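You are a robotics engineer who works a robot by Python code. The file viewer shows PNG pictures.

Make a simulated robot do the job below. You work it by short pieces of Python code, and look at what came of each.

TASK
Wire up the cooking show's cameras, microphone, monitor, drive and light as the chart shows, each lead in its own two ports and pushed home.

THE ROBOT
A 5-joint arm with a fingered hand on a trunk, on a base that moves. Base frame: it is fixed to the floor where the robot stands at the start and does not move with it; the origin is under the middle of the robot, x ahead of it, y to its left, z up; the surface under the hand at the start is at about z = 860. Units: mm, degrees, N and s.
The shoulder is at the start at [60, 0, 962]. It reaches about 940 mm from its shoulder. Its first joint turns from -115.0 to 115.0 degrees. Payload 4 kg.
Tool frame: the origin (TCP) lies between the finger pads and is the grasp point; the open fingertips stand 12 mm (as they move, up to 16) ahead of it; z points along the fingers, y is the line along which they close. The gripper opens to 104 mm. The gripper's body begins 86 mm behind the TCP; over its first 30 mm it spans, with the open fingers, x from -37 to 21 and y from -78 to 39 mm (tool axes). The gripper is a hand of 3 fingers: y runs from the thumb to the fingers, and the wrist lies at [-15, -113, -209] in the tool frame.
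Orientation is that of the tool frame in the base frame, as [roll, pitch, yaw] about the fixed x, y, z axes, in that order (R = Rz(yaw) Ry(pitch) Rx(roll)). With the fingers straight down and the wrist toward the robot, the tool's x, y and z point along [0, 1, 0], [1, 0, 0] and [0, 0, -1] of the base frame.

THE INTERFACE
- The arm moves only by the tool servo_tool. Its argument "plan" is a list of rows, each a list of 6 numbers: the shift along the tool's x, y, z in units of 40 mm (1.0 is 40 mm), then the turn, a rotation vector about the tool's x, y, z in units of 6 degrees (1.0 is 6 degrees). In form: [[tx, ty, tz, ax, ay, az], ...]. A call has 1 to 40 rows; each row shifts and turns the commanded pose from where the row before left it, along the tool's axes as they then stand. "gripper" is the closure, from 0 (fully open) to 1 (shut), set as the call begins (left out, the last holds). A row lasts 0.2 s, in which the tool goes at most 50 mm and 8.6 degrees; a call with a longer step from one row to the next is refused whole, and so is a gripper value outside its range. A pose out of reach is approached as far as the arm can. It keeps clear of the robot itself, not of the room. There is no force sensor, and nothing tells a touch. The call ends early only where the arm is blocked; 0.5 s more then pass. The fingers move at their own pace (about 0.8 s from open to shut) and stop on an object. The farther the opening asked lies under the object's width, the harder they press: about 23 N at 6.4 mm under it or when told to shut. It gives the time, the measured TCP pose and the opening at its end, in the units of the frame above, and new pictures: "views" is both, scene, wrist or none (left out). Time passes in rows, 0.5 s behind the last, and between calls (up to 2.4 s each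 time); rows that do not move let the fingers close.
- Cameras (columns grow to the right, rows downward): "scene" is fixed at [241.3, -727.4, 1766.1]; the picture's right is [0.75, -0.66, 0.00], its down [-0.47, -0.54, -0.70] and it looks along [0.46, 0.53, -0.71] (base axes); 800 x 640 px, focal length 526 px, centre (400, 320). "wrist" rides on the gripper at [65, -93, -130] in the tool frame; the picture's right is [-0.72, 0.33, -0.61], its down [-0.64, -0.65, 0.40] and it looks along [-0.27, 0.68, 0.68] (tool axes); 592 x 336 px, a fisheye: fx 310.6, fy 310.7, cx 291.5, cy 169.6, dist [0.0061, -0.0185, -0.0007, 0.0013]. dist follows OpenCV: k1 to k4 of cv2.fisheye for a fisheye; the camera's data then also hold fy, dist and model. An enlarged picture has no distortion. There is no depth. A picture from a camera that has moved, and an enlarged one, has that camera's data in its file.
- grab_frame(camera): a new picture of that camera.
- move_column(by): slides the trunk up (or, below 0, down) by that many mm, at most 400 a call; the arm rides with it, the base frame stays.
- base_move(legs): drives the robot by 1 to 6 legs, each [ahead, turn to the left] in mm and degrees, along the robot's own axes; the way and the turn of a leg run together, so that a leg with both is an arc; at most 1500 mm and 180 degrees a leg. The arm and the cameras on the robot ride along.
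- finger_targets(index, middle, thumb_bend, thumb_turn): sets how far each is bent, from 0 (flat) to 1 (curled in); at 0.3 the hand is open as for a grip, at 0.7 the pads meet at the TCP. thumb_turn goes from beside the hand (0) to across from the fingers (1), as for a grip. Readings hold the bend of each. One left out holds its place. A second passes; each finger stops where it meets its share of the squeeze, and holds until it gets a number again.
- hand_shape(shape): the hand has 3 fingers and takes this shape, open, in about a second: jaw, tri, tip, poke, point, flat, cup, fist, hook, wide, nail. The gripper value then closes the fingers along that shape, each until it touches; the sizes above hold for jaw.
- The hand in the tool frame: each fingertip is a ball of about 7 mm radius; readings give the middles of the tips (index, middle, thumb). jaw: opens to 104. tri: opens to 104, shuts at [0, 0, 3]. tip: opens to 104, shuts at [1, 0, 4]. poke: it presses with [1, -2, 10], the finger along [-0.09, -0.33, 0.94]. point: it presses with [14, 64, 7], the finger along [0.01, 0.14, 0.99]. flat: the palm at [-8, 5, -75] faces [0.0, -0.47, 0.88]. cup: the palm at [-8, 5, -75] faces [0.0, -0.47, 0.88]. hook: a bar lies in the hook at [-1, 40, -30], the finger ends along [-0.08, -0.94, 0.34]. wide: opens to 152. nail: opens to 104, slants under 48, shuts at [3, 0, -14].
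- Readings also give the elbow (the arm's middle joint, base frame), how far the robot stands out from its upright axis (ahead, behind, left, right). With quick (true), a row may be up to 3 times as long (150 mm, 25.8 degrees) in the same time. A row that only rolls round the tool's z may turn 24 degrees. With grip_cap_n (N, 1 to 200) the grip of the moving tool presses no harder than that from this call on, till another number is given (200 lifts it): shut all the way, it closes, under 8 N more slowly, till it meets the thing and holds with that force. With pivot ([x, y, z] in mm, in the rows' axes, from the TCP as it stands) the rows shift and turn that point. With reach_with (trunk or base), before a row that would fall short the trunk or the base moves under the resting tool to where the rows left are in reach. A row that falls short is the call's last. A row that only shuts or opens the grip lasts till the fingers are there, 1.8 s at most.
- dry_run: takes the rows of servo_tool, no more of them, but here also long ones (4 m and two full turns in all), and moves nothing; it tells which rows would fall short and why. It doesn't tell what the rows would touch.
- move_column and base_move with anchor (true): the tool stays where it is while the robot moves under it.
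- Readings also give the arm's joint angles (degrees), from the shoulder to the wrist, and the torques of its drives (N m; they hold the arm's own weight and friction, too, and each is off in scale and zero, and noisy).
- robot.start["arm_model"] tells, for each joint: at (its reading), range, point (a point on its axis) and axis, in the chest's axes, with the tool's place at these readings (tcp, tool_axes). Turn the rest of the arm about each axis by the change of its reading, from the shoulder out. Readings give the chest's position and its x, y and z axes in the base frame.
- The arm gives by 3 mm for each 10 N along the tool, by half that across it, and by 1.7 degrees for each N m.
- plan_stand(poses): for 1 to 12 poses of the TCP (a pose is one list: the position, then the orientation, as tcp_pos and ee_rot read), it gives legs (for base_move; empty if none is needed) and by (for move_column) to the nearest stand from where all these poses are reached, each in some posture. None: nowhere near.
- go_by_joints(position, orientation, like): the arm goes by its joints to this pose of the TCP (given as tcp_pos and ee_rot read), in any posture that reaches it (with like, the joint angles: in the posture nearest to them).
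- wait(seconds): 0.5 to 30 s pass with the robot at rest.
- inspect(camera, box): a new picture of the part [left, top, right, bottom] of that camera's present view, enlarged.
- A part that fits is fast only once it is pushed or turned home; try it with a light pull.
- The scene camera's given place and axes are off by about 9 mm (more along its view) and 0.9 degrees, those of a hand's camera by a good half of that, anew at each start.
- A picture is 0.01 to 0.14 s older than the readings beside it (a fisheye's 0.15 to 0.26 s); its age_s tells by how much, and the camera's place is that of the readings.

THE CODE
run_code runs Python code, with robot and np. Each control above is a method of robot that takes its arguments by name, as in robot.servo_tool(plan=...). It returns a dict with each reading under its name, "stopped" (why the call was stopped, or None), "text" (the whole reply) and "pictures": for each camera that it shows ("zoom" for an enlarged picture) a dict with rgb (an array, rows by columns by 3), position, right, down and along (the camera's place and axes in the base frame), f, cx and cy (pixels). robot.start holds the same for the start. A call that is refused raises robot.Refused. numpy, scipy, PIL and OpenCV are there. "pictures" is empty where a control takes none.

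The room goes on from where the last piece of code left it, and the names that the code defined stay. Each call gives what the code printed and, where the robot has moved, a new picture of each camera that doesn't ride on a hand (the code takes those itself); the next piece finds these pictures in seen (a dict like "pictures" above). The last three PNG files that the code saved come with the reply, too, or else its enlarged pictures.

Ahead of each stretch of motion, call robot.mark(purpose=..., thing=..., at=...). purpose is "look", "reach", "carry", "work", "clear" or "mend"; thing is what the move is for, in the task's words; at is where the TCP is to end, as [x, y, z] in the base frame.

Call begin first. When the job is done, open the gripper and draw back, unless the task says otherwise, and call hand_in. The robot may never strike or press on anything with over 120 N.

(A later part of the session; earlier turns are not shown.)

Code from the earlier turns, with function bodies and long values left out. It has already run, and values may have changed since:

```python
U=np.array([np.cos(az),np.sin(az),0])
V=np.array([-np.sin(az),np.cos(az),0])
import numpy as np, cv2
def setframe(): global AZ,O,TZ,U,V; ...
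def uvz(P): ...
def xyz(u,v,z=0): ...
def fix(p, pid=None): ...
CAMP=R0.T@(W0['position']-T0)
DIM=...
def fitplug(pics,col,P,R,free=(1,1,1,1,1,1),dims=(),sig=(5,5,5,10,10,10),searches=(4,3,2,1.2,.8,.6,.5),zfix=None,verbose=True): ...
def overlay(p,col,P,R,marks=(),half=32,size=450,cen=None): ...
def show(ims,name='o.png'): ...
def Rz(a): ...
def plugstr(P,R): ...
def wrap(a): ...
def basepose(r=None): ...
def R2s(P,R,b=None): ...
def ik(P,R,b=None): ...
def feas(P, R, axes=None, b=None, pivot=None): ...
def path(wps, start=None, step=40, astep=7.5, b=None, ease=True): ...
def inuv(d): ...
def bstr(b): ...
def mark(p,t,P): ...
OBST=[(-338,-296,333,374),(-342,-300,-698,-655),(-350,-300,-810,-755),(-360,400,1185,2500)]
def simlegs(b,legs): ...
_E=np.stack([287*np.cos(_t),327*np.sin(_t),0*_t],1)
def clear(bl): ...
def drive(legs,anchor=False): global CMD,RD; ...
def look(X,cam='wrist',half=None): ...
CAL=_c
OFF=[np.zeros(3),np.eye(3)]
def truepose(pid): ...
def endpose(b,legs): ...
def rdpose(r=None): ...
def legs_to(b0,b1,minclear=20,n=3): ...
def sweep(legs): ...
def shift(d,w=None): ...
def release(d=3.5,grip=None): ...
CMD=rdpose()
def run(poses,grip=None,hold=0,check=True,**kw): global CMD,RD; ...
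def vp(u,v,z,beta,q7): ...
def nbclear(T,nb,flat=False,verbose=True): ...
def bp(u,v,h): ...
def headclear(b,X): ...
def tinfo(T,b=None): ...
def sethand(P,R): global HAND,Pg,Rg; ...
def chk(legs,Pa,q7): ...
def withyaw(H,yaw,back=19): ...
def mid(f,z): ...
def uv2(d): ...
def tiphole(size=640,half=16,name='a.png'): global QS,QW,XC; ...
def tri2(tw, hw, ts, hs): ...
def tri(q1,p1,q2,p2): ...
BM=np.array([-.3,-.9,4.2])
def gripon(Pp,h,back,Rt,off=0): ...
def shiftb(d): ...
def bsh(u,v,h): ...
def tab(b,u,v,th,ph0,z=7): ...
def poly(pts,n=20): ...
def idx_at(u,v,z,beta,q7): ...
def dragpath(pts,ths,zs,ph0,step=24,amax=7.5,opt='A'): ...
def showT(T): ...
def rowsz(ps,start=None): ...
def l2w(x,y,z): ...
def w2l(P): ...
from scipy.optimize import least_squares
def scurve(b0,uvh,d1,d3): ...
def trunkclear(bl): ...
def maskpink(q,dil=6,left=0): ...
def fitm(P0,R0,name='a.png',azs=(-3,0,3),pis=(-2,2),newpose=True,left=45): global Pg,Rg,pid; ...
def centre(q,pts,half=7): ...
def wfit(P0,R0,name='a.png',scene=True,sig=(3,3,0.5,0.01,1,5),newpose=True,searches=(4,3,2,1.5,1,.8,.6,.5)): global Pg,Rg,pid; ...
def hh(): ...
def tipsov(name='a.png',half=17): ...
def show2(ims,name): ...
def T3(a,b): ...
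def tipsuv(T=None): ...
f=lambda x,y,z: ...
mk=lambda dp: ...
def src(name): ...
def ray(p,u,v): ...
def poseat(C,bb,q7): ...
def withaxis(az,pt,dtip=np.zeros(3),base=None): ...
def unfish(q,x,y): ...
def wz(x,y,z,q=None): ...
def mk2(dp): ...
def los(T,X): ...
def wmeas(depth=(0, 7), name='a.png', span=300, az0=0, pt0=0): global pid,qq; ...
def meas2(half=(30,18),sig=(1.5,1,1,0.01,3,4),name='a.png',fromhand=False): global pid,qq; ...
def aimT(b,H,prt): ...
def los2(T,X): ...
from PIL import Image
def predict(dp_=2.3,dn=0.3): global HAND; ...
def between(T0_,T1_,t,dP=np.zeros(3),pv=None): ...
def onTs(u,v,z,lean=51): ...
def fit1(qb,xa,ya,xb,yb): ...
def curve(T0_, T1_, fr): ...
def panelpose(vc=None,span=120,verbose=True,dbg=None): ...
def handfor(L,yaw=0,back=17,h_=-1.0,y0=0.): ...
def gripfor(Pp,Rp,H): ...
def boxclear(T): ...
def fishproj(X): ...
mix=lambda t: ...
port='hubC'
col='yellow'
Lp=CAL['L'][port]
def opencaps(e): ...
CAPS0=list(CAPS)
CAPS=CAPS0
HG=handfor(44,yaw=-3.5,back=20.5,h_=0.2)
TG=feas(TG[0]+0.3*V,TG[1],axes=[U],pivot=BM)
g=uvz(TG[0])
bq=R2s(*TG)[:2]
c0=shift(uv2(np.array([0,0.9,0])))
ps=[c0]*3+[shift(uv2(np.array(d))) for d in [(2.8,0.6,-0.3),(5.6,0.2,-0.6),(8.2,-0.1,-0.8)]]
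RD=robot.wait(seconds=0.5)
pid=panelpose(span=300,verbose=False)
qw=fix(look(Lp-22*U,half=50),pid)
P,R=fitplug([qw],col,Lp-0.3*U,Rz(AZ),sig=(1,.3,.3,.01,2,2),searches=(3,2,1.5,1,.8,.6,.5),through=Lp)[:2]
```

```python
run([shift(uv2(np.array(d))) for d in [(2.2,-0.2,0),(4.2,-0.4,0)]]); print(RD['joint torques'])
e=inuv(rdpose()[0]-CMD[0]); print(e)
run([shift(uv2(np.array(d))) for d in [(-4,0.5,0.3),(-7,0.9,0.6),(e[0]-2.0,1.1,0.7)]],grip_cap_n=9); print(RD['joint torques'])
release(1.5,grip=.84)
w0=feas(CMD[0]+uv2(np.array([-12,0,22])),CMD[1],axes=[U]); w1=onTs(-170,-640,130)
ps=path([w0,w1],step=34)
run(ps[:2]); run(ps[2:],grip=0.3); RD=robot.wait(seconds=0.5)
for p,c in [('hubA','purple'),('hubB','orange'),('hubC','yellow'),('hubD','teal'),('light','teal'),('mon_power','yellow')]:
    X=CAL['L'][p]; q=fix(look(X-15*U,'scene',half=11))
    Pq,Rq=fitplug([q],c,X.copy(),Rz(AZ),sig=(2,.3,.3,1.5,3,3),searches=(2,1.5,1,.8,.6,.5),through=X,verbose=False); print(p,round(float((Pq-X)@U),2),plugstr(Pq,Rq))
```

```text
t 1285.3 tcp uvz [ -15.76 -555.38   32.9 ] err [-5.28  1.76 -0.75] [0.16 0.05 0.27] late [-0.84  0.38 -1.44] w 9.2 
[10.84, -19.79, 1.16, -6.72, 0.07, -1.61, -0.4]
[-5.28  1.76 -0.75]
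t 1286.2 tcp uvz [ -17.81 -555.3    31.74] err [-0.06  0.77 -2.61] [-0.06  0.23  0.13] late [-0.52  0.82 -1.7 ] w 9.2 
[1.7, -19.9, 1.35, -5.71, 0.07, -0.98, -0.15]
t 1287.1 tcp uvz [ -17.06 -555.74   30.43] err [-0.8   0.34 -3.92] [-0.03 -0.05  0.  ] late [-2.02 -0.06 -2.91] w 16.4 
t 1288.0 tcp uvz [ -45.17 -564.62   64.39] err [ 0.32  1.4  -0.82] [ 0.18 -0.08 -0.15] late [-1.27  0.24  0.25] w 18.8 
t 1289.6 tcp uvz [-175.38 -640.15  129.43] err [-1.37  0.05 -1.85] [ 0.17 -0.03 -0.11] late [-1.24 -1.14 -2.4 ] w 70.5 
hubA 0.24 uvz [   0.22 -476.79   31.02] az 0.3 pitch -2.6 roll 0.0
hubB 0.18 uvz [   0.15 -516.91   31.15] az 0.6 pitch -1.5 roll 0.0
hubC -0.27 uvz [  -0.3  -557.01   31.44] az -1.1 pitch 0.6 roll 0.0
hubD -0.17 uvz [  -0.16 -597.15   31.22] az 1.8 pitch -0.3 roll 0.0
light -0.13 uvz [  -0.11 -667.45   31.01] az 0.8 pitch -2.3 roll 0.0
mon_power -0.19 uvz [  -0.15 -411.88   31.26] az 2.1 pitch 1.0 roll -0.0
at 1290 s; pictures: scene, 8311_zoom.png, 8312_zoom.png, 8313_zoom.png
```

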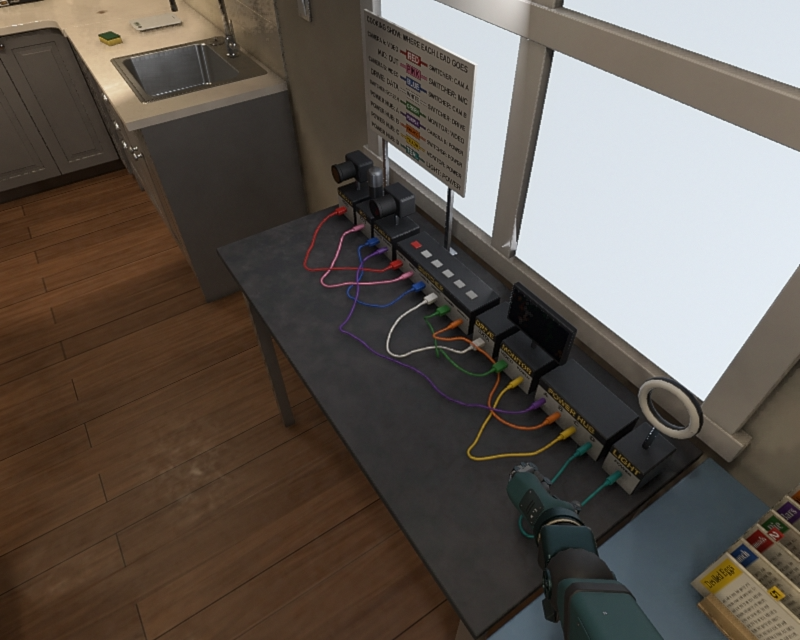

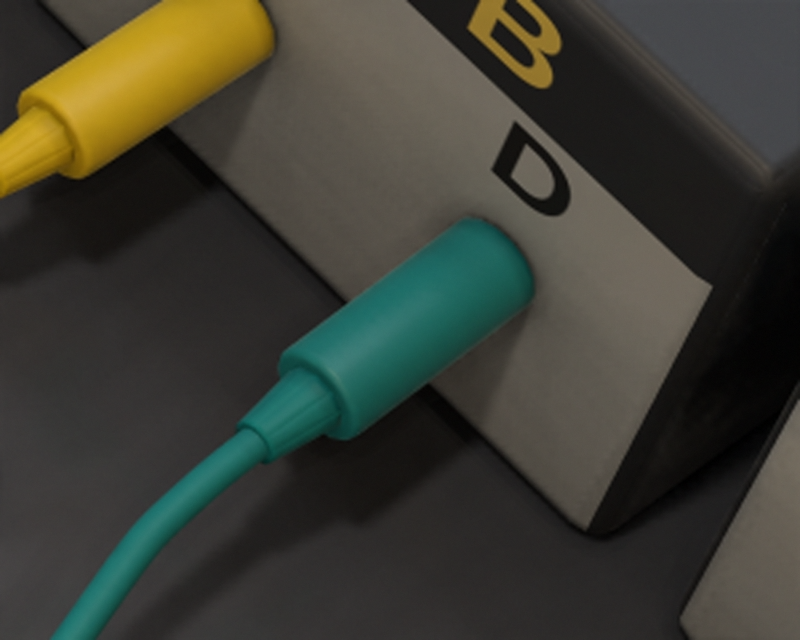

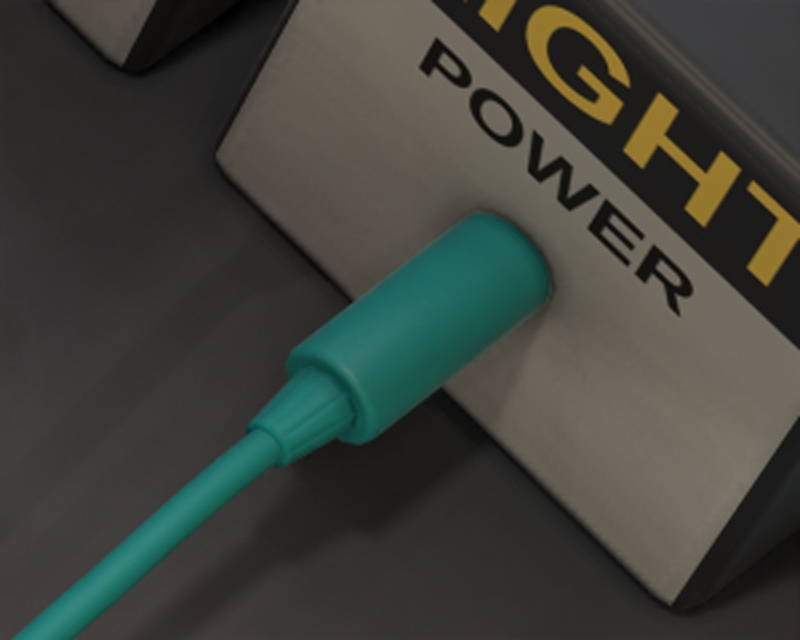

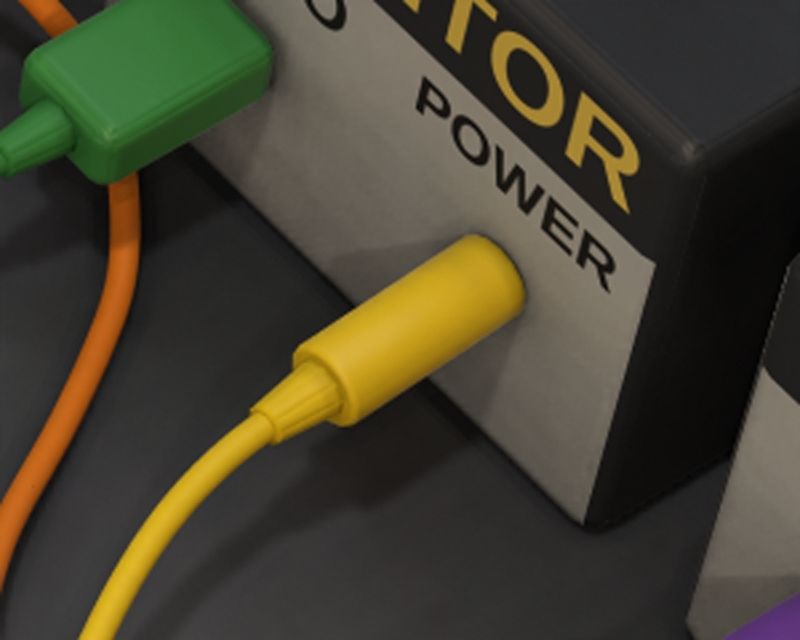

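```python
print(src('src'))
import linecache,re
hits=[]
for k in range(0,760):
    ls=linecache.getlines('code%d'%k)
    t=''.join(ls)
    if 'base_move' in t or re.search(r'\b(drive|gobase|goto|movebase)\w*\(',t): hits.append((k,t))
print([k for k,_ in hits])
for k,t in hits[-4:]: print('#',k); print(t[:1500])
```

```text
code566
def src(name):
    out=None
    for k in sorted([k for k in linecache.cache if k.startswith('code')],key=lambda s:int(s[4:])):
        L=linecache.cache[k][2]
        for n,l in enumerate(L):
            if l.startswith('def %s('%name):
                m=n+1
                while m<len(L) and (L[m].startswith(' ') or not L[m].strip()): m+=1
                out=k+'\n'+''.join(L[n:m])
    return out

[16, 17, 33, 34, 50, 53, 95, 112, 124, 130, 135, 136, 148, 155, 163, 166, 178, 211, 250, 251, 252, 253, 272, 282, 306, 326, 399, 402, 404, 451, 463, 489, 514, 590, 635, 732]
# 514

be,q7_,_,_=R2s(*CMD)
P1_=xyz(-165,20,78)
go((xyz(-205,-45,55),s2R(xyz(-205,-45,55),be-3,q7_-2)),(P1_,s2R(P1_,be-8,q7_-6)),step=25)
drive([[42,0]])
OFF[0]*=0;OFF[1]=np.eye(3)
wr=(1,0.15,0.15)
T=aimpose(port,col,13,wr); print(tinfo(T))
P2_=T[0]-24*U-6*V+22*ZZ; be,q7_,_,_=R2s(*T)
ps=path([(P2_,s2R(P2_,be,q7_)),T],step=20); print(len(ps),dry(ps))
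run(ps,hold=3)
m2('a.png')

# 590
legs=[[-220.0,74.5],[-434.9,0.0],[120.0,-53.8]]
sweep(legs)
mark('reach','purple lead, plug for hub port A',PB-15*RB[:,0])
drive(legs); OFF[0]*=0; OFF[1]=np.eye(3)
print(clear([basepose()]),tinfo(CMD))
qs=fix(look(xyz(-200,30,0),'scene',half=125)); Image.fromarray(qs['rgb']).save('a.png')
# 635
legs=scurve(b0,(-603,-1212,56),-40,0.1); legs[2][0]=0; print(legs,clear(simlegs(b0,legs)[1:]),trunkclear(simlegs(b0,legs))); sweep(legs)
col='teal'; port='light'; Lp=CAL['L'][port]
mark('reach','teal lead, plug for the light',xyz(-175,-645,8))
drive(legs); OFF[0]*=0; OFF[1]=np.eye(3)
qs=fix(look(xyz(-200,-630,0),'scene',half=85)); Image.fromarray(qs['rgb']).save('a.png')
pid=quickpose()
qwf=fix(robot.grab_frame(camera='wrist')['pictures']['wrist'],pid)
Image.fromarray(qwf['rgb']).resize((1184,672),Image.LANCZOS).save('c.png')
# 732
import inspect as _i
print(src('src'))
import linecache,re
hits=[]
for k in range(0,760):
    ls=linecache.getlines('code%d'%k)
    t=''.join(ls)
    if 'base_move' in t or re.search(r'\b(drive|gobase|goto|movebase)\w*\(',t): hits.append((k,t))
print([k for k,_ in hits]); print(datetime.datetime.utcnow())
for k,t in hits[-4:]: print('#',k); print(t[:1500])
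at 1290 s; pictures: none, as the robot has not moved
```

```python
for n in ['drive','sweep','scurve','simlegs','clear','trunkclear','basepose','R2s','s2R','tinfo','go','dry']: print(src(n))
print(basepose())
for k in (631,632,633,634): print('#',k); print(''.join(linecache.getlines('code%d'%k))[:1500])
```

```text
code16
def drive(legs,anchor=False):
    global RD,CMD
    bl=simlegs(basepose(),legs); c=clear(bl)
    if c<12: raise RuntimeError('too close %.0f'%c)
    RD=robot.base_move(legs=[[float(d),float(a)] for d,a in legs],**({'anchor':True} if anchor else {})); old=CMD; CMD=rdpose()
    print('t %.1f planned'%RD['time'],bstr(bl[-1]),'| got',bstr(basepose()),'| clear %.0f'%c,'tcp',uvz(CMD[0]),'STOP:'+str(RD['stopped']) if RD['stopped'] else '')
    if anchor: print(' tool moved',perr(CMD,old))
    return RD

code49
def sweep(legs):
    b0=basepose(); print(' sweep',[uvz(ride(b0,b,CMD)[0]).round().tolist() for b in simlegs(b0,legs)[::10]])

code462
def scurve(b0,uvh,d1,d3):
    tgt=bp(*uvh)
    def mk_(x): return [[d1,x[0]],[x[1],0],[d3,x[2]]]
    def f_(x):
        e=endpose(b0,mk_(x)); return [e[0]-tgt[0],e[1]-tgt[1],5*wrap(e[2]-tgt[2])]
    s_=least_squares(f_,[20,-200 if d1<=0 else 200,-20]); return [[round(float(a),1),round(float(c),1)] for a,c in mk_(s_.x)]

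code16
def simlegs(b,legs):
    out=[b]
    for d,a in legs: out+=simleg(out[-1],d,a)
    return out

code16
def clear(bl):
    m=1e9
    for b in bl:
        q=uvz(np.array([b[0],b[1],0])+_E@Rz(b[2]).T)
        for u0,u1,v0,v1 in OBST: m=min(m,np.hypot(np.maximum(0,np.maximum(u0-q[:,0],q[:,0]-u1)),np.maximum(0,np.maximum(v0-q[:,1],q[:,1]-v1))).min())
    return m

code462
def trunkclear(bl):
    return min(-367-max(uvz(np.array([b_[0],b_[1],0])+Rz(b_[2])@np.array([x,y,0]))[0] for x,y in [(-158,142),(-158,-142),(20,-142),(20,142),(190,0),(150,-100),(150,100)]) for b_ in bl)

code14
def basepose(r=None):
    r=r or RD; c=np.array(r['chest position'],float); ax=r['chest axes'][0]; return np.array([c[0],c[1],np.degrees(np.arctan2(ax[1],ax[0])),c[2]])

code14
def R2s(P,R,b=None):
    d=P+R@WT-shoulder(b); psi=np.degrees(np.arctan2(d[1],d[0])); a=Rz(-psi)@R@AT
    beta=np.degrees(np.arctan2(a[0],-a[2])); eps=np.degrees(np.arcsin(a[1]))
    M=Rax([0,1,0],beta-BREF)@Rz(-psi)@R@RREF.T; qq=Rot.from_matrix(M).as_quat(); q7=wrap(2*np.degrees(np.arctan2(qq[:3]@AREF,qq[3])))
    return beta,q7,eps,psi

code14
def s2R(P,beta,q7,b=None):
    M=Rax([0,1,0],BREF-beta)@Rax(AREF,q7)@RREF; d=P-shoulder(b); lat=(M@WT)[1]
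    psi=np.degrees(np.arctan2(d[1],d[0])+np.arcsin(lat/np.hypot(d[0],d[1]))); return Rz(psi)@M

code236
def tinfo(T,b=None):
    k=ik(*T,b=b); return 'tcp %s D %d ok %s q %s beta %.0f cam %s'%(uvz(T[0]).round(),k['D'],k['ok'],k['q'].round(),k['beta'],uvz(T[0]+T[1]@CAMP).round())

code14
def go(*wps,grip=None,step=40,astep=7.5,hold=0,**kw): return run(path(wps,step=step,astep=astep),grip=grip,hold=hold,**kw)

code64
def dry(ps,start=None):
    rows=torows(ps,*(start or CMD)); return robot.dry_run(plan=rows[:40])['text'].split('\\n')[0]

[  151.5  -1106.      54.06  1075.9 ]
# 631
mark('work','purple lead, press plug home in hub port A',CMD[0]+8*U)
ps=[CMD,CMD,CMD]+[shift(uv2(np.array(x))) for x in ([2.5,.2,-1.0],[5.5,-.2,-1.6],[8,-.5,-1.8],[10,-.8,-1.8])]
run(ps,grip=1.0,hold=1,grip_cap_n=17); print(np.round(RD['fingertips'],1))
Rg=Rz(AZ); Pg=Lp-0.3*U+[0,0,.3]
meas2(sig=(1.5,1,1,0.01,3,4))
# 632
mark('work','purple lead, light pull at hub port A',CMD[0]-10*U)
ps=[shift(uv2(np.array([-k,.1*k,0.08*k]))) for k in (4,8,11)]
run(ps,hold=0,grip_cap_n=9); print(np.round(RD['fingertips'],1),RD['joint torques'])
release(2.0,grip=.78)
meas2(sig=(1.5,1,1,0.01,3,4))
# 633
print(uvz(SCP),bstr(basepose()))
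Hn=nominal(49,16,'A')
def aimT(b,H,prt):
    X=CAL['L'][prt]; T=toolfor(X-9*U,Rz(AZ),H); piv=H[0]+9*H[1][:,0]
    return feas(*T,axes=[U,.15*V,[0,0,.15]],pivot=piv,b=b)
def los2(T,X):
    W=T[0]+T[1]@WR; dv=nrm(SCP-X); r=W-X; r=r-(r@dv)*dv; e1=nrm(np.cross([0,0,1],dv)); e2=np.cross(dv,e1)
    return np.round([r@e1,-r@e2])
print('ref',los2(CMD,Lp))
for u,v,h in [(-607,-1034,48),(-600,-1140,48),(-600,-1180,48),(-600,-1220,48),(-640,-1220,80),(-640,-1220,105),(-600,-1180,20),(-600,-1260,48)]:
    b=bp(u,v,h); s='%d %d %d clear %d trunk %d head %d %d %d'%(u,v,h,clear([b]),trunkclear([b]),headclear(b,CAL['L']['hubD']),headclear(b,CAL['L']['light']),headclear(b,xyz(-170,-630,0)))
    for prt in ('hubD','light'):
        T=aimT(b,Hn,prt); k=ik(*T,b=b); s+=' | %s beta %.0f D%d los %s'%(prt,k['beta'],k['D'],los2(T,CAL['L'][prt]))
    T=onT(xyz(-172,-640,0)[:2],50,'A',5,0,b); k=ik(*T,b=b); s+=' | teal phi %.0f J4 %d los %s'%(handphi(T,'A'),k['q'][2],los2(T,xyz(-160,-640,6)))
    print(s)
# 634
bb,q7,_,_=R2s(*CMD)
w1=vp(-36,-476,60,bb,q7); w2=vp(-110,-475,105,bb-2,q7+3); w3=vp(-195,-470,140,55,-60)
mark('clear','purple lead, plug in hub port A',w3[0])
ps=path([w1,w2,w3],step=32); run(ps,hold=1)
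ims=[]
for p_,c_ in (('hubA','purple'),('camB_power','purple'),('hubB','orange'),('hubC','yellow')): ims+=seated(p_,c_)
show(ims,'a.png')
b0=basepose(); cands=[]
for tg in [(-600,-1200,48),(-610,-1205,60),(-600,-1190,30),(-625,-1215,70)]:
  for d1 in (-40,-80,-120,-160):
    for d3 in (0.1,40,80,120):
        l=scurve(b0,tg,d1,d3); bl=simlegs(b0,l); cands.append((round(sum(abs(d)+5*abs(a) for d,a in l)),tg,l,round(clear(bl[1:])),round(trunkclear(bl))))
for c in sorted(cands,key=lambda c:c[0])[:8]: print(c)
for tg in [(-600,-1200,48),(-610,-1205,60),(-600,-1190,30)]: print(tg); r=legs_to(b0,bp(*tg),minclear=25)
at 1290 s; pictures: none, as the robot has not moved
```

```python
b=look(xyz(-40,-290,25),'scene',half=62); Image.fromarray(b['rgb']).save('a.png')
b=look(xyz(-40,130,25),'scene',half=42); Image.fromarray(b['rgb']).save('b.png')
print(OBST,DIM['hdmi'],src('headclear'),src('bp'))
b0=basepose()
def pressT(p,L,b,yw=0,back=19):
    H=handfor(L,yaw=yw,back=back,h_=0.2); R=Rz(AZ)@H[1].T; P=CAL['L'][p]-0.5*U-R@H[0]
    return feas(P,R,axes=[U],pivot=H[0],b=b)
for v1 in (-740,-780,-820):
    b=bp(-607,v1,62); s='%d clear %d trunk %d'%(v1,clear([b]),trunkclear([b]))
    for p in ('mon_video','drive_data','sw_power'):
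        s+=' | '+p
        for L in (38,44,50):
            T=pressT(p,L,b); s+=' L%d roll %.0f D%d'%(L,np.degrees(np.arcsin(T[1][2,1])),ik(*T,b=b)['D'])
    print(s)
for v1 in (-300,-340,-380):
    b=bp(-607,v1,62); s='%d clear %d trunk %d'%(v1,clear([b]),trunkclear([b]))
    for L in (38,44,50):
        T=pressT('camB_video',L,b); s+=' L%d roll %.0f D%d'%(L,np.degrees(np.arcsin(T[1][2,1])),ik(*T,b=b)['D'])
    print(s)
```

```text
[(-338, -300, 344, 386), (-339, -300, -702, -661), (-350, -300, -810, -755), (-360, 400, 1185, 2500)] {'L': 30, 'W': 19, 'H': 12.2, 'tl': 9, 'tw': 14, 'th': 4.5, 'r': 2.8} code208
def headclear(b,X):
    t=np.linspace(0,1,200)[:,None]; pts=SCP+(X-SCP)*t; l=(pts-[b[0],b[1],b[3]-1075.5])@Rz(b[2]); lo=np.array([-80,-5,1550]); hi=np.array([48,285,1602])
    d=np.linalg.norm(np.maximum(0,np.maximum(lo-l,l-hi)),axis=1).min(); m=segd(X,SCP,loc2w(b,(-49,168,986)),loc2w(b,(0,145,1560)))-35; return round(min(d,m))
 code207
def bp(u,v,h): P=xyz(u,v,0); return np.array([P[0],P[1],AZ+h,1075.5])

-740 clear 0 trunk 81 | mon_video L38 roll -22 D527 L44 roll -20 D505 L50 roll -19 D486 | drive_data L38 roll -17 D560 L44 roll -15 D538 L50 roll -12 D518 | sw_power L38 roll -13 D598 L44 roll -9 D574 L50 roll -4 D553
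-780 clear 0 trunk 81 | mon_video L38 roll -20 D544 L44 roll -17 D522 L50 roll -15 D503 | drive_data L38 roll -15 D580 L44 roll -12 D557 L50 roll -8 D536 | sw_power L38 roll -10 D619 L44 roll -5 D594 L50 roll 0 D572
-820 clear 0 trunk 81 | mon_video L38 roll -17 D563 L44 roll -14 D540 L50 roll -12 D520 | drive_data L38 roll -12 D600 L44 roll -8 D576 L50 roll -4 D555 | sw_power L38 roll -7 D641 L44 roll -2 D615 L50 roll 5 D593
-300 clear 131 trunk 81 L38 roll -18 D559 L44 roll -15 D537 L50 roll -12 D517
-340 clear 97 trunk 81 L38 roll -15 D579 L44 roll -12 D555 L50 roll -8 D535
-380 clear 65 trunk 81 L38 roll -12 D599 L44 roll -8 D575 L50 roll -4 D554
at 1290 s; pictures: a.png, b.png
```

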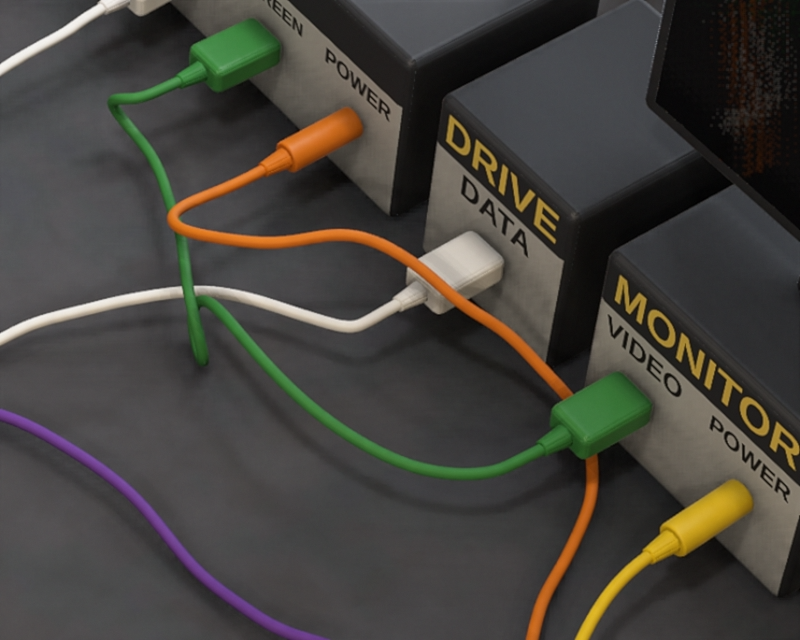

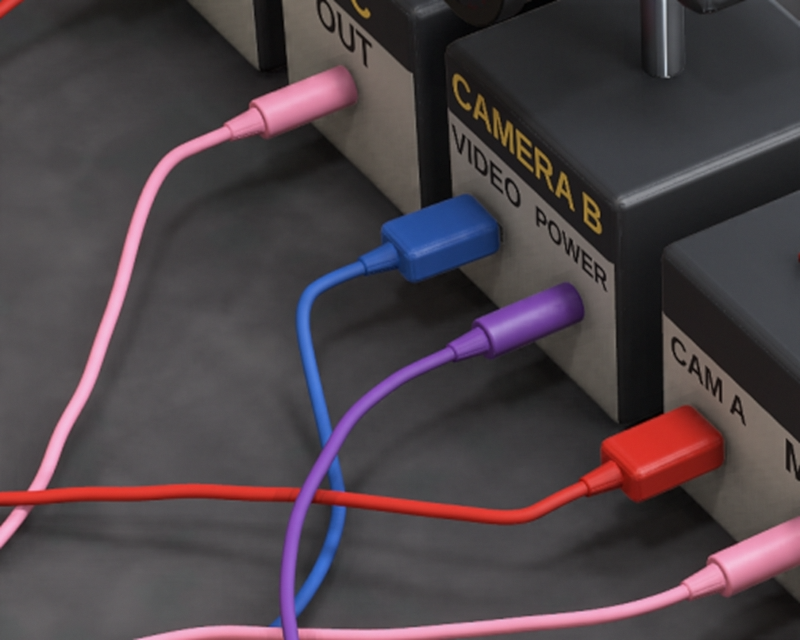

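```python
for tg in [(-690,-860,62),(-690,-860,90),(-690,-900,90),(-680,-840,90),(-670,-830,90),(-660,-830,90),(-680,-880,75),(-640,-420,90),(-640,-420,75),(-660,-420,90),(-680,-420,90)]:
    b=bp(*tg); s='%s clear %d trunk %d'%(tg,clear([b]),trunkclear([b]))
    for p in (('mon_video','sw_power') if tg[1]<-600 else ('camB_video',)):
        s+=' | '+p+' head %d'%headclear(b,CAL['L'][p])
        for L in (40,46,52):
            T=pressT(p,L,b); k=ik(*T,b=b); s+=' L%d roll %.0f D%d %s'%(L,np.degrees(np.arcsin(T[1][2,1])),k['D'],'' if k['ok'] else 'NO')
    print(s)
print(np.round(_E.min(0)),np.round(_E.max(0)),src('legs_to'))
```

```text
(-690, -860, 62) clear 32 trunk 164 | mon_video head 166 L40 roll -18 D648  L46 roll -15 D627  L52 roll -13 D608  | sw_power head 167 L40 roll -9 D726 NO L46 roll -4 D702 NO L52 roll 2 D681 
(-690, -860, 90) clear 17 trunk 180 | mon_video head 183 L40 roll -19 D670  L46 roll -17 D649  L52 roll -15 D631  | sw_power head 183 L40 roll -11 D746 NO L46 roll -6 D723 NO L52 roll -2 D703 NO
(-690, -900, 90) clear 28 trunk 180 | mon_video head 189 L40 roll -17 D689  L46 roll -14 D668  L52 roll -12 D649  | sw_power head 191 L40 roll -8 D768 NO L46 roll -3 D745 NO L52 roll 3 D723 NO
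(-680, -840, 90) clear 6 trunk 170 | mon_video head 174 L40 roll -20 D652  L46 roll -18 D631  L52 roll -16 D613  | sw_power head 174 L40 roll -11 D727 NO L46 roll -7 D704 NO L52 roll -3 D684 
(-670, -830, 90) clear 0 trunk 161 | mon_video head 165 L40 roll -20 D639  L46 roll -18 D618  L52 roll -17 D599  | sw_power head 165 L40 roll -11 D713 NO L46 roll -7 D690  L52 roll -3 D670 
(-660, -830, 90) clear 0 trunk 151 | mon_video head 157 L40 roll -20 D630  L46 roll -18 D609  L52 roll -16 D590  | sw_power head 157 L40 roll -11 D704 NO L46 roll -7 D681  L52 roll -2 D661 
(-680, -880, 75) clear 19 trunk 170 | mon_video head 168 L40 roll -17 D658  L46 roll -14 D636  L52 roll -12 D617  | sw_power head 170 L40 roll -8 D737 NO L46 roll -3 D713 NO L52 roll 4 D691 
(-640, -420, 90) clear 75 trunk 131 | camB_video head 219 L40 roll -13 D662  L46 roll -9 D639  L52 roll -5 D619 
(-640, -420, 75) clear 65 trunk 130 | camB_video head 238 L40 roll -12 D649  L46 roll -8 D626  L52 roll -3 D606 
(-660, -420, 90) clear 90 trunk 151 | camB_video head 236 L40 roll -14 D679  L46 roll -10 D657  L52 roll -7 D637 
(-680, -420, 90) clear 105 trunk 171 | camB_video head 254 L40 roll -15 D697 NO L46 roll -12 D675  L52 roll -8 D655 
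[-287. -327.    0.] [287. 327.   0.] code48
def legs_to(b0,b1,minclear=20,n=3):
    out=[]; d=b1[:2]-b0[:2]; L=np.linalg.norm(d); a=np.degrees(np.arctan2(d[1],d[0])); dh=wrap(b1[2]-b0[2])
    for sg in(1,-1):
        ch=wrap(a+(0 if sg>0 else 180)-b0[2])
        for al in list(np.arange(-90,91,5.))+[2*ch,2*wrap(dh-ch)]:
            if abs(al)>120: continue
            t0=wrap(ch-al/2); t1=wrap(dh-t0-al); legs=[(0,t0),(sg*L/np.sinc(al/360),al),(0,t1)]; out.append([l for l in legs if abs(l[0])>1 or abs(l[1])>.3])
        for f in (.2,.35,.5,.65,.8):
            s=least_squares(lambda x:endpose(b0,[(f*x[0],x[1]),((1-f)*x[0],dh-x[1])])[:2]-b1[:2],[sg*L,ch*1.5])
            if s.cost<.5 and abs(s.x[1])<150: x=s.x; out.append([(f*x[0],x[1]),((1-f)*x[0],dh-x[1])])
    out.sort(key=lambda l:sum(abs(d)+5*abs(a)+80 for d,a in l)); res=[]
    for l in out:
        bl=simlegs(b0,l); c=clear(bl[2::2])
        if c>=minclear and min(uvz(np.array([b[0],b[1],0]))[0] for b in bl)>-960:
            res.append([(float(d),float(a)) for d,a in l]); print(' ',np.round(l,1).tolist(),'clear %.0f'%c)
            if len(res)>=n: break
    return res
at 1290 s; pictures: none, as the robot has not moved
```

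```python
b0=basepose(); print(bstr(b0))
for tg in [(-688,-850,65),(-690,-830,65),(-694,-830,75),(-694,-815,70),(-696,-840,80)]:
    b=bp(*tg); s='%s clear %d'%(tg,clear([b]))
    for p,L,yw in (('mon_video',44,4),('mon_video',48,5),('sw_power',48,0),('sw_power',52,0)):
        T=pressT(p,L,b,yw); k=ik(*T,b=b); s+=' | %s L%d roll %.0f D%d camz %.0f'%(p[:5],L,np.degrees(np.arcsin(T[1][2,1])),k['D'],uvz(T[0]+T[1]@CAMP)[2])
    print(s)
for tg in [(-690,-830,65),(-694,-830,75)]:
    print(tg); r=legs_to(b0,bp(*tg),minclear=20)
    print(' ->S2'); r2=legs_to(bp(*tg),bp(-640,-430,72),minclear=20)
```

```text
u -607 v -1210 head 62.6 z 1076
(-688, -850, 65) clear 25 | mon_v L44 roll -11 D619 camz 100 | mon_v L48 roll -8 D603 camz 85 | sw_po L48 roll -3 D690 camz 79 | sw_po L52 roll 1 D676 camz 63
(-690, -830, 65) clear 24 | mon_v L44 roll -13 D612 camz 102 | mon_v L48 roll -10 D596 camz 87 | sw_po L48 roll -5 D681 camz 82 | sw_po L52 roll -2 D668 camz 67
(-694, -830, 75) clear 22 | mon_v L44 roll -14 D623 camz 103 | mon_v L48 roll -11 D607 camz 89 | sw_po L48 roll -6 D691 camz 84 | sw_po L52 roll -3 D678 camz 70
(-694, -815, 70) clear 24 | mon_v L44 roll -15 D612 camz 104 | mon_v L48 roll -12 D597 camz 90 | sw_po L48 roll -7 D680 camz 85 | sw_po L52 roll -4 D667 camz 71
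(-696, -840, 80) clear 24 | mon_v L44 roll -14 D633 camz 102 | mon_v L48 roll -10 D618 camz 88 | sw_po L48 roll -6 D702 camz 84 | sw_po L52 roll -3 D689 camz 69
(-690, -830, 65)
  [[0.0, 69.7], [406.7, -60.0], [0.0, -7.3]] clear 20
  [[0.0, 77.0], [417.2, -74.6]] clear 25
  [[0.0, 77.2], [417.6, -75.0]] clear 25
 ->S2
  [[0.0, -129.6], [-425.6, -65.0], [0.0, -158.4]] clear 20
  [[0.0, -127.1], [-429.3, -70.0], [0.0, -155.9]] clear 21
  [[0.0, -124.6], [-433.4, -75.0], [0.0, -153.4]] clear 23
(-694, -830, 75)
  [[0.0, 60.3], [397.3, -40.0], [0.0, -7.9]] clear 20
  [[0.0, 68.1], [405.0, -55.7]] clear 22
  [[0.0, 62.8], [399.4, -45.0], [0.0, -5.4]] clear 20
 ->S2
  [[0.0, -147.7], [-416.7, -50.0], [0.0, -165.3]] clear 20
  [[0.0, -145.2], [-419.6, -55.0], [0.0, -162.8]] clear 22
  [[0.0, -142.7], [-422.7, -60.0], [0.0, -160.3]] clear 22
at 1290 s; pictures: none, as the robot has not moved
```

```python
def routes(b0,tg,d1s,d3s,minc=20,n=4):
    out=[]; t=bp(*tg)
    for d1 in d1s:
        for d3 in d3s:
            def mk_(x): return [[d1,x[0]],[x[1],0],[d3,x[2]]]
            s=least_squares(lambda x:(lambda e:[e[0]-t[0],e[1]-t[1],5*wrap(e[2]-t[2])])(endpose(b0,mk_(x))),[30,250,-30])
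            if s.cost>.5: continue
            l=[[round(float(a),1),round(float(c),1)] for a,c in mk_(s.x)]; bl=simlegs(b0,l); c=clear(bl[1:])
            if c>=minc: out.append((round(sum(abs(d)+5*abs(a) for d,a in l)),l,round(c),round(trunkclear(bl))))
    out.sort(key=lambda o:o[0])
    for o in out[:n]: print('  ',o)
    return out
for tg in [(-694,-830,75),(-700,-815,80)]:
    print(tg); r1=routes(b0,tg,(0,40,80),(150,220,280,340))
    print(' S2'); r2=routes(bp(*tg),(-665,-430,72),(0,40,80,120),(80,150,220))
for tg in [(-700,-815,80)]:
    b=bp(*tg)
    for p,L,yw in (('mon_video',48,5),('mon_video',50,6),('sw_power',50,0),('sw_power',53,-2)):
        T=pressT(p,L,b,yw); k=ik(*T,b=b); print(p,L,yw,'roll %.0f D%d camz %.0f'%(np.degrees(np.arcsin(T[1][2,1])),k['D'],uvz(T[0]+T[1]@CAMP)[2]))
b=bp(-665,-430,72)
for L,yw in ((46,2),(50,2),(50,0)):
    T=pressT('camB_video',L,b,yw); print(L,yw,'roll %.0f D%d camz %.0f'%(np.degrees(np.arcsin(T[1][2,1])),ik(*T,b=b)['D'],uvz(T[0]+T[1]@CAMP)[2]))
```

```text
(-694, -830, 75)
   (801, [[0.0, 46.7], [245.6, 0.0], [150.0, -34.3]], 22, 54)
   (833, [[40.0, 49.6], [209.2, 0.0], [150.0, -37.2]], 22, 47)
   (845, [[0.0, 50.8], [178.8, 0.0], [220.0, -38.4]], 22, 47)
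   (870, [[80.0, 52.9], [172.9, 0.0], [150.0, -40.5]], 22, 43)
 S2
(-700, -815, 80)
   (781, [[0.0, 45.8], [259.6, 0.0], [150.0, -28.4]], 26, 56)
   (811, [[40.0, 48.5], [223.3, 0.0], [150.0, -31.1]], 26, 49)
   (815, [[0.0, 49.0], [191.9, 0.0], [220.0, -31.6]], 26, 50)
   (846, [[80.0, 51.6], [186.9, 0.0], [150.0, -34.2]], 26, 44)
 S2
   (507, [[0.0, 7.9], [237.9, 0.0], [150.0, -15.9]], 21, 157)
   (528, [[0.0, 9.9], [168.6, 0.0], [220.0, -17.9]], 23, 157)
mon_video 48 5 roll -13 D611 camz 91
mon_video 50 6 roll -10 D603 camz 83
sw_power 50 0 roll -7 D686 camz 81
sw_power 53 -2 roll -9 D683 camz 77
46 2 roll -5 D645 camz 87
50 2 roll -2 D631 camz 72
50 0 roll -6 D637 camz 78
at 1290 s; pictures: none, as the robot has not moved
```

```python
legs=[[0.0,45.8],[259.6,0.0],[150.0,-28.4]]; sweep(legs)
port='mon_video'; col='green'; Lp=CAL['L'][port]
mark('reach','green lead, plug in the monitor',Lp-22*U)
drive(legs); OFF[0]*=0; OFF[1]=np.eye(3)
print(clear([basepose()]),tinfo(CMD))
CAPS=opencaps(9)
for L,yw in ((44,3),(46,5),(48,5),(50,6),(50,3)):
    T=pressT(port,L,basepose(),yw,back=17); cd=nbclear(T,'mon_power'); print(L,yw,'roll %.0f'%np.degrees(np.arcsin(T[1][2,1])),tinfo(T),[float(cd[k][0]) for k in('body','boot','cord','table')])
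CAPS=CAPS0
```

```text
sweep [[-174.0, -640.0, 131.0], [-430.0, -516.0, 131.0], [-713.0, -502.0, 131.0], [-754.0, -379.0, 131.0], [-795.0, -256.0, 131.0], [-633.0, -178.0, 131.0], [-457.0, -142.0, 131.0]]
t 1295.7 planned u -700 v -815 head 80.0 z 1076 | got u -690 v -816 head 78.9 z 1076 | clear 26 tcp [-435.25 -146.36  130.74] 
15.812638138411785 tcp [-435. -146.  131.] D 471 ok True q [  8.  28. 107. -15. -64.] beta 60 cam [-520. -293.  163.]
44 3 roll -17 tcp [ -19. -361.   34.] D 621 ok True q [ 46.  56.  67.  13. -75.] beta 44 cam [-160. -430.  106.] [15.9, 18.5, 21.3, 18.2]
46 5 roll -13 tcp [ -19. -361.   34.] D 609 ok True q [ 46.  54.  71.   7. -73.] beta 48 cam [-165. -430.   96.] [14.0, 16.5, 19.0, 19.4]
48 5 roll -12 tcp [ -20. -361.   34.] D 603 ok True q [ 46.  54.  73.   3. -74.] beta 50 cam [-167. -432.   90.] [13.2, 15.8, 18.2, 19.7]
50 6 roll -10 tcp [ -20. -361.   34.] D 594 ok True q [ 46.  53.  76.  -2. -73.] beta 53 cam [-170. -432.   82.] [11.9, 14.4, 16.6, 20.5]
50 3 roll -14 tcp [ -20. -361.   34.] D 602 ok True q [ 46.  54.  73.   3. -77.] beta 50 cam [-165. -436.   89.] [13.8, 16.3, 18.9, 18.9]
at 1296 s; pictures: scene
```

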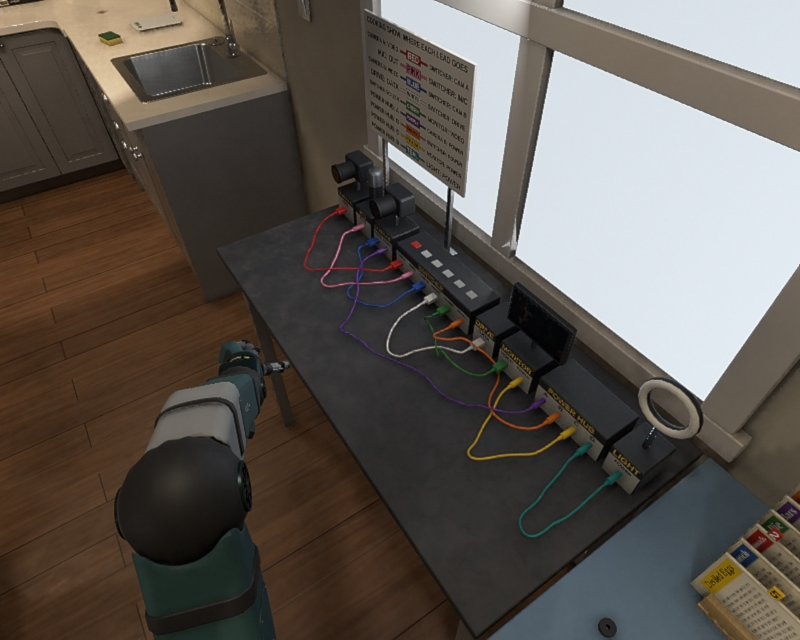

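```python
port='sw_power'; col='orange'; Lp=CAL['L'][port]
TG=pressT(port,50,basepose(),0,back=20.5); CAPS=opencaps(5.5); print(tinfo(TG),nbclear(TG,'sw_screen',flat=True),nbclear(TG,'drive_data',flat=True)); CAPS=CAPS0
g=uvz(TG[0]); bq=R2s(*TG)[:2]
ps=path([vp(g[0]-70,g[1]+3,g[2]+70,*bq),vp(g[0]-11,g[1],g[2]+19,*bq)],step=42); print(rowsz(ps))
mark('reach','orange lead, plug in the switcher',TG[0])
run(ps,grip=.82); RD=robot.wait(seconds=0.5)
Pg,Rg=Lp-0.5*U,Rz(AZ)
meas2(sig=(.5,.3,.3,.01,1.5,1.5)); print('true err',inuv(truepose(pid)[0]-CMD[0]))
```

```text
tcp [ -23. -211.   34.] D 676 ok True q [ 37.  71.  41.  13. -69.] beta 55 cam [-164. -301.   79.] {'body': (np.float64(6.6), 'idx2'), 'boot': (np.float64(9.0), 'idx3'), 'cord': (np.float64(9.6), 'idx3'), 'table': (np.float64(22.2), 'idx1')} {'body': (np.float64(30.9), 'th2'), 'boot': (np.float64(36.6), 'th2'), 'cord': (np.float64(37.9), 'th2'), 'table': (np.float64(22.2), 'idx1')}
(array([1.6, 3.1, 3. , 2.9, 2.8, 2.6, 2.5, 2.4, 2.2, 1.8, 1.5, 0.4]), array([19.7, 39.4, 39.4, 39.4, 39.4, 39.4, 39.4, 39.4, 39.4, 38.8, 39.4, 11.8]))
t 1298.5 tcp uvz [ -36.23 -210.2    53.4 ] err [-2.05  0.97  0.17] [-0.17 -0.24  0.27] late [-1.14  0.84 -0.13] w 18.0 
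 panel pose 459 17 patches, dp [ 0.42 -0.99  0.57] [-0.   -0.   -0.08] rms 0.14 | ports: pose 459 0 ports, dp [0. 0. 0. 0. 0. 0.] max res 0.0
 fit orange n [47, 42] inl [45, 40] med [0.05, 0.04] d [-0.15 -0.46  0.24  0.   -0.79  0.65] sd [0.12 0.11 0.09 0.47 0.49]
uvz [  -0.68 -211.77   31.77] az 0.7 pitch 0.8 roll -0.0  in hand: lean 49.5 yaw -0.1 [-5.2  1.4 41.6]
 tips (back, y, above axis) [[32.0, 14.5, 20.7], [33.2, -19.1, 20.6]]
TIP [ 8.34 -0.19  0.57] hh 20.31 [-0.28, -19.73, 1.24, -5.22, 0.06, -0.64, -0.11]
true err [-1.9   0.04  1.13]
at 1299 s; pictures: scene, a.png
```

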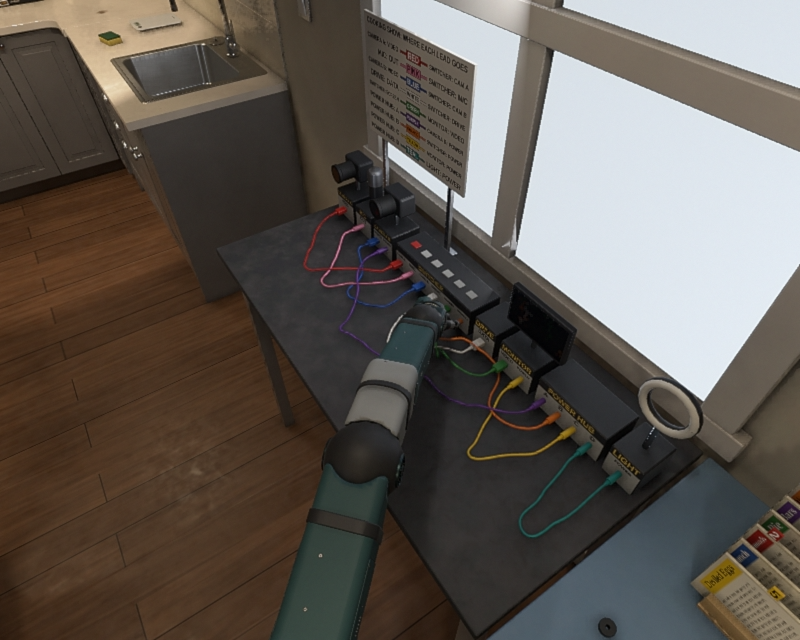

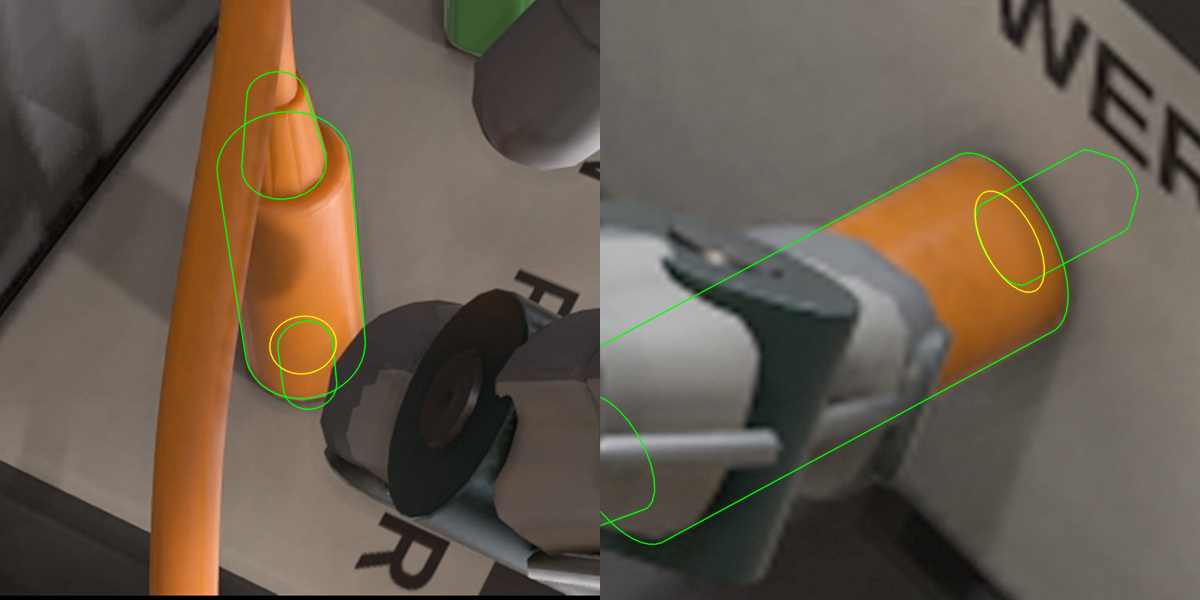

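```python
g2=g+np.array([1.2,0,-0.5])
run([vp(g2[0]-6,g2[1],g2[2]+11,*bq),vp(g2[0]-2,g2[1],g2[2]+3.5,*bq),vp(*g2,*bq)]); RD=robot.wait(seconds=0.5)
def wonly(sig=(.6,.3,.3,.01,1.5,1.5)):
    global pid
    pid=panelpose(span=300,verbose=False); qw=fix(look(Lp-22*U,half=50),pid)
    P,R=fitplug([qw],col,Lp-0.5*U,Rz(AZ),sig=sig,searches=(3,2,1.5,1,.8,.6,.5),through=Lp)[:2]; sethand(P,R); print('hh %.2f'%hh(),RD['joint torques'])
    show([overlay(qw,col,P,R,half=32,size=600)],'a.png')
wonly()
```

```text
t 1299.8 tcp uvz [ -22.19 -209.09   33.27] err [-0.21  2.08 -0.46] [-0.09  0.16  0.02] late [-0.86 -0.01 -0.97] w 18.0 
 fit orange n [54] inl [49] med [0.05] d [ 0.41 -0.22  0.19  0.   -0.14  1.03] sd [0.36 0.17 0.09 0.4  0.63]
uvz [  -0.12 -211.43   31.56] az 1.0 pitch 0.1 roll -0.0  in hand: lean 49.6 yaw 1.1 [-11.2  -0.8  18.7]
 tips (back, y, above axis) [[18.1, 16.7, 1.2], [20.0, -16.9, 1.1]]
hh 0.84 [-0.29, -20.18, 1.35, -5.38, 0.07, -0.59, -0.1]
at 1300 s; pictures: scene, a.png
```

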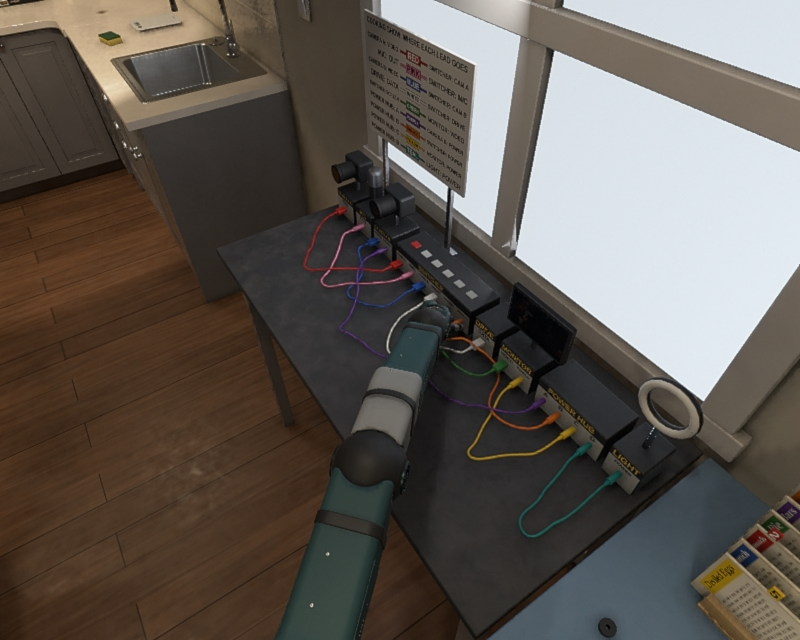

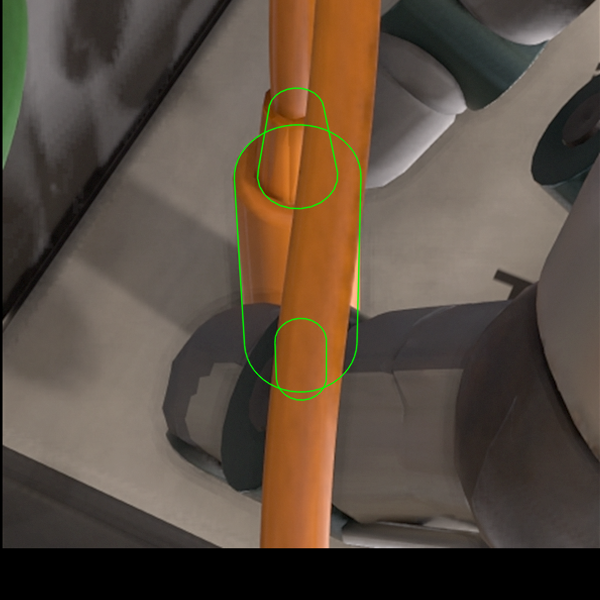

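```python
def repress(push=11.5,dz0=0.,dv0=0.,cap=18,opening=.82,dzp=-0.8):
    global RD
    c0=shift(uv2(np.array([0,dv0,dz0])))
    ps=[c0]*3+[shift(uv2(np.array([push*t,dv0-0.9*t,dz0+dzp*t]))) for t in (.25,.53,.8,1)]
    mark('work',col+' lead, plug home in '+port,ps[-1][0])
    run(ps,grip=1.0,grip_cap_n=cap); print(' pressed',RD['joint torques'],RD['fingertips'][::2])
    e=inuv(rdpose()[0]-CMD[0]); back=min(-2,e[0]-0.3)
    run([shift(uv2(np.array([back*t,0.9*t,-dzp*t]))) for t in (.6,1)],grip_cap_n=9); print(' eased',RD['joint torques'])
    release(0.3,grip=opening)
def depth(p,c):
    X=CAL['L'][p]; q=fix(look(X-15*U,'scene',half=11))
    Pq,Rq=fitplug([q],c,X.copy(),Rz(AZ),sig=(2,.3,.3,1.5,3,3),searches=(2,1.5,1,.8,.6,.5),through=X,verbose=False); print(p,round(float((Pq-X)@U),2),plugstr(Pq,Rq)); return overlay(q,c,Pq,Rq,size=400,half=24)
repress(dz0=-0.5)
# on to the green plug at the monitor
port='mon_video'; col='green'; Lp=CAL['L'][port]
TG=pressT(port,50,basepose(),5,back=19); g=uvz(TG[0]); bq1=R2s(*TG)[:2]; c=uvz(CMD[0]); bq0=R2s(*CMD)[:2]
ps=path([vp(c[0]-12,c[1],c[2]+24,*bq0),vp(-55,-285,85,*bq0),vp(g[0]-22,g[1]+2,g[2]+38,*bq1),vp(g[0]-11,g[1],g[2]+20,*bq1)],step=30); print(rowsz(ps),tinfo(TG))
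mark('reach','green lead, plug in the monitor',TG[0])
run(ps[:2]); run(ps[2:],grip=.74); RD=robot.wait(seconds=0.5)
im=depth('sw_power','orange'); Image.fromarray(im).save('b.png')
wonly(sig=(.6,.3,.3,1.5,1.5,1.5)); print('true err',inuv(truepose(pid)[0]-CMD[0]))
```

```text
t 1302.6 tcp uvz [ -17.88 -210.17   33.29] err [-7.4   1.84  0.88] [-0.04  0.22  0.14] late [-1.22  0.33 -1.24] w 7.6 
 pressed [13.51, -21.47, 1.27, -7.18, 0.07, -2.01, -0.51] [[1.2, 9.0, 3.6], [2.4, -11.2, 1.4]]
t 1303.5 tcp uvz [ -20.1  -210.18   32.63] err [-1.92  0.96 -0.59] [0.05 0.06 0.12] late [-1.35  1.24 -3.1 ] w 8.0 
 eased [2.6, -20.42, 1.49, -5.56, 0.08, -0.8, -0.15]
t 1305.0 tcp uvz [ -18.62 -210.47   33.94] err [-0.74  0.67  0.71] [-0.02 -0.    0.05] late [-1.82  0.46 -0.9 ] w 18.6 
(array([0.3, 0.4, 1. , 1. , 1.6, 2. , 1.4, 0.2]), array([14.7, 27.1, 29.5, 29.4, 29.3, 29.5, 25.8,  8.8])) tcp [ -22. -361.   34.] D 595 ok True q [ 46.  53.  75.  -1. -74.] beta 52 cam [-170. -434.   84.]
t 1306.0 tcp uvz [ -35.16 -227.78   64.08] err [0.65 0.77 0.31] [ 0.01 -0.16  0.17] late [ 0.29 -0.91 -1.05] w 18.7 
t 1307.7 tcp uvz [ -32.16 -362.33   54.36] err [ 0.49 -1.47  0.26] [-0.13  0.1   0.05] late [-0.33 -0.19 -0.48] w 24.2 
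sw_power 0.23 uvz [   0.2  -211.39   31.3 ] az 0.6 pitch -0.5 roll 0.0
 fit green n [57] inl [54] med [0.05] d [ 0.42  0.09  0.11 -0.56 -0.22  0.23] sd [0.33 0.16 0.13 0.72 0.41 0.45]
uvz [  -0.09 -361.47   31.45] az 0.2 pitch 0.2 roll -0.6  in hand: lean 49.7 yaw 4.7 [-1.3  8.  38.7]
 tips (back, y, above axis) [[26.1, 12.0, 21.1], [31.2, -30.7, 22.2]]
hh 21.29 [-0.4, -16.93, 1.43, -4.83, 0.06, -0.55, -0.12]
true err [ 1.55 -1.23  1.86]
at 1308 s; pictures: scene, b.png, a.png
```

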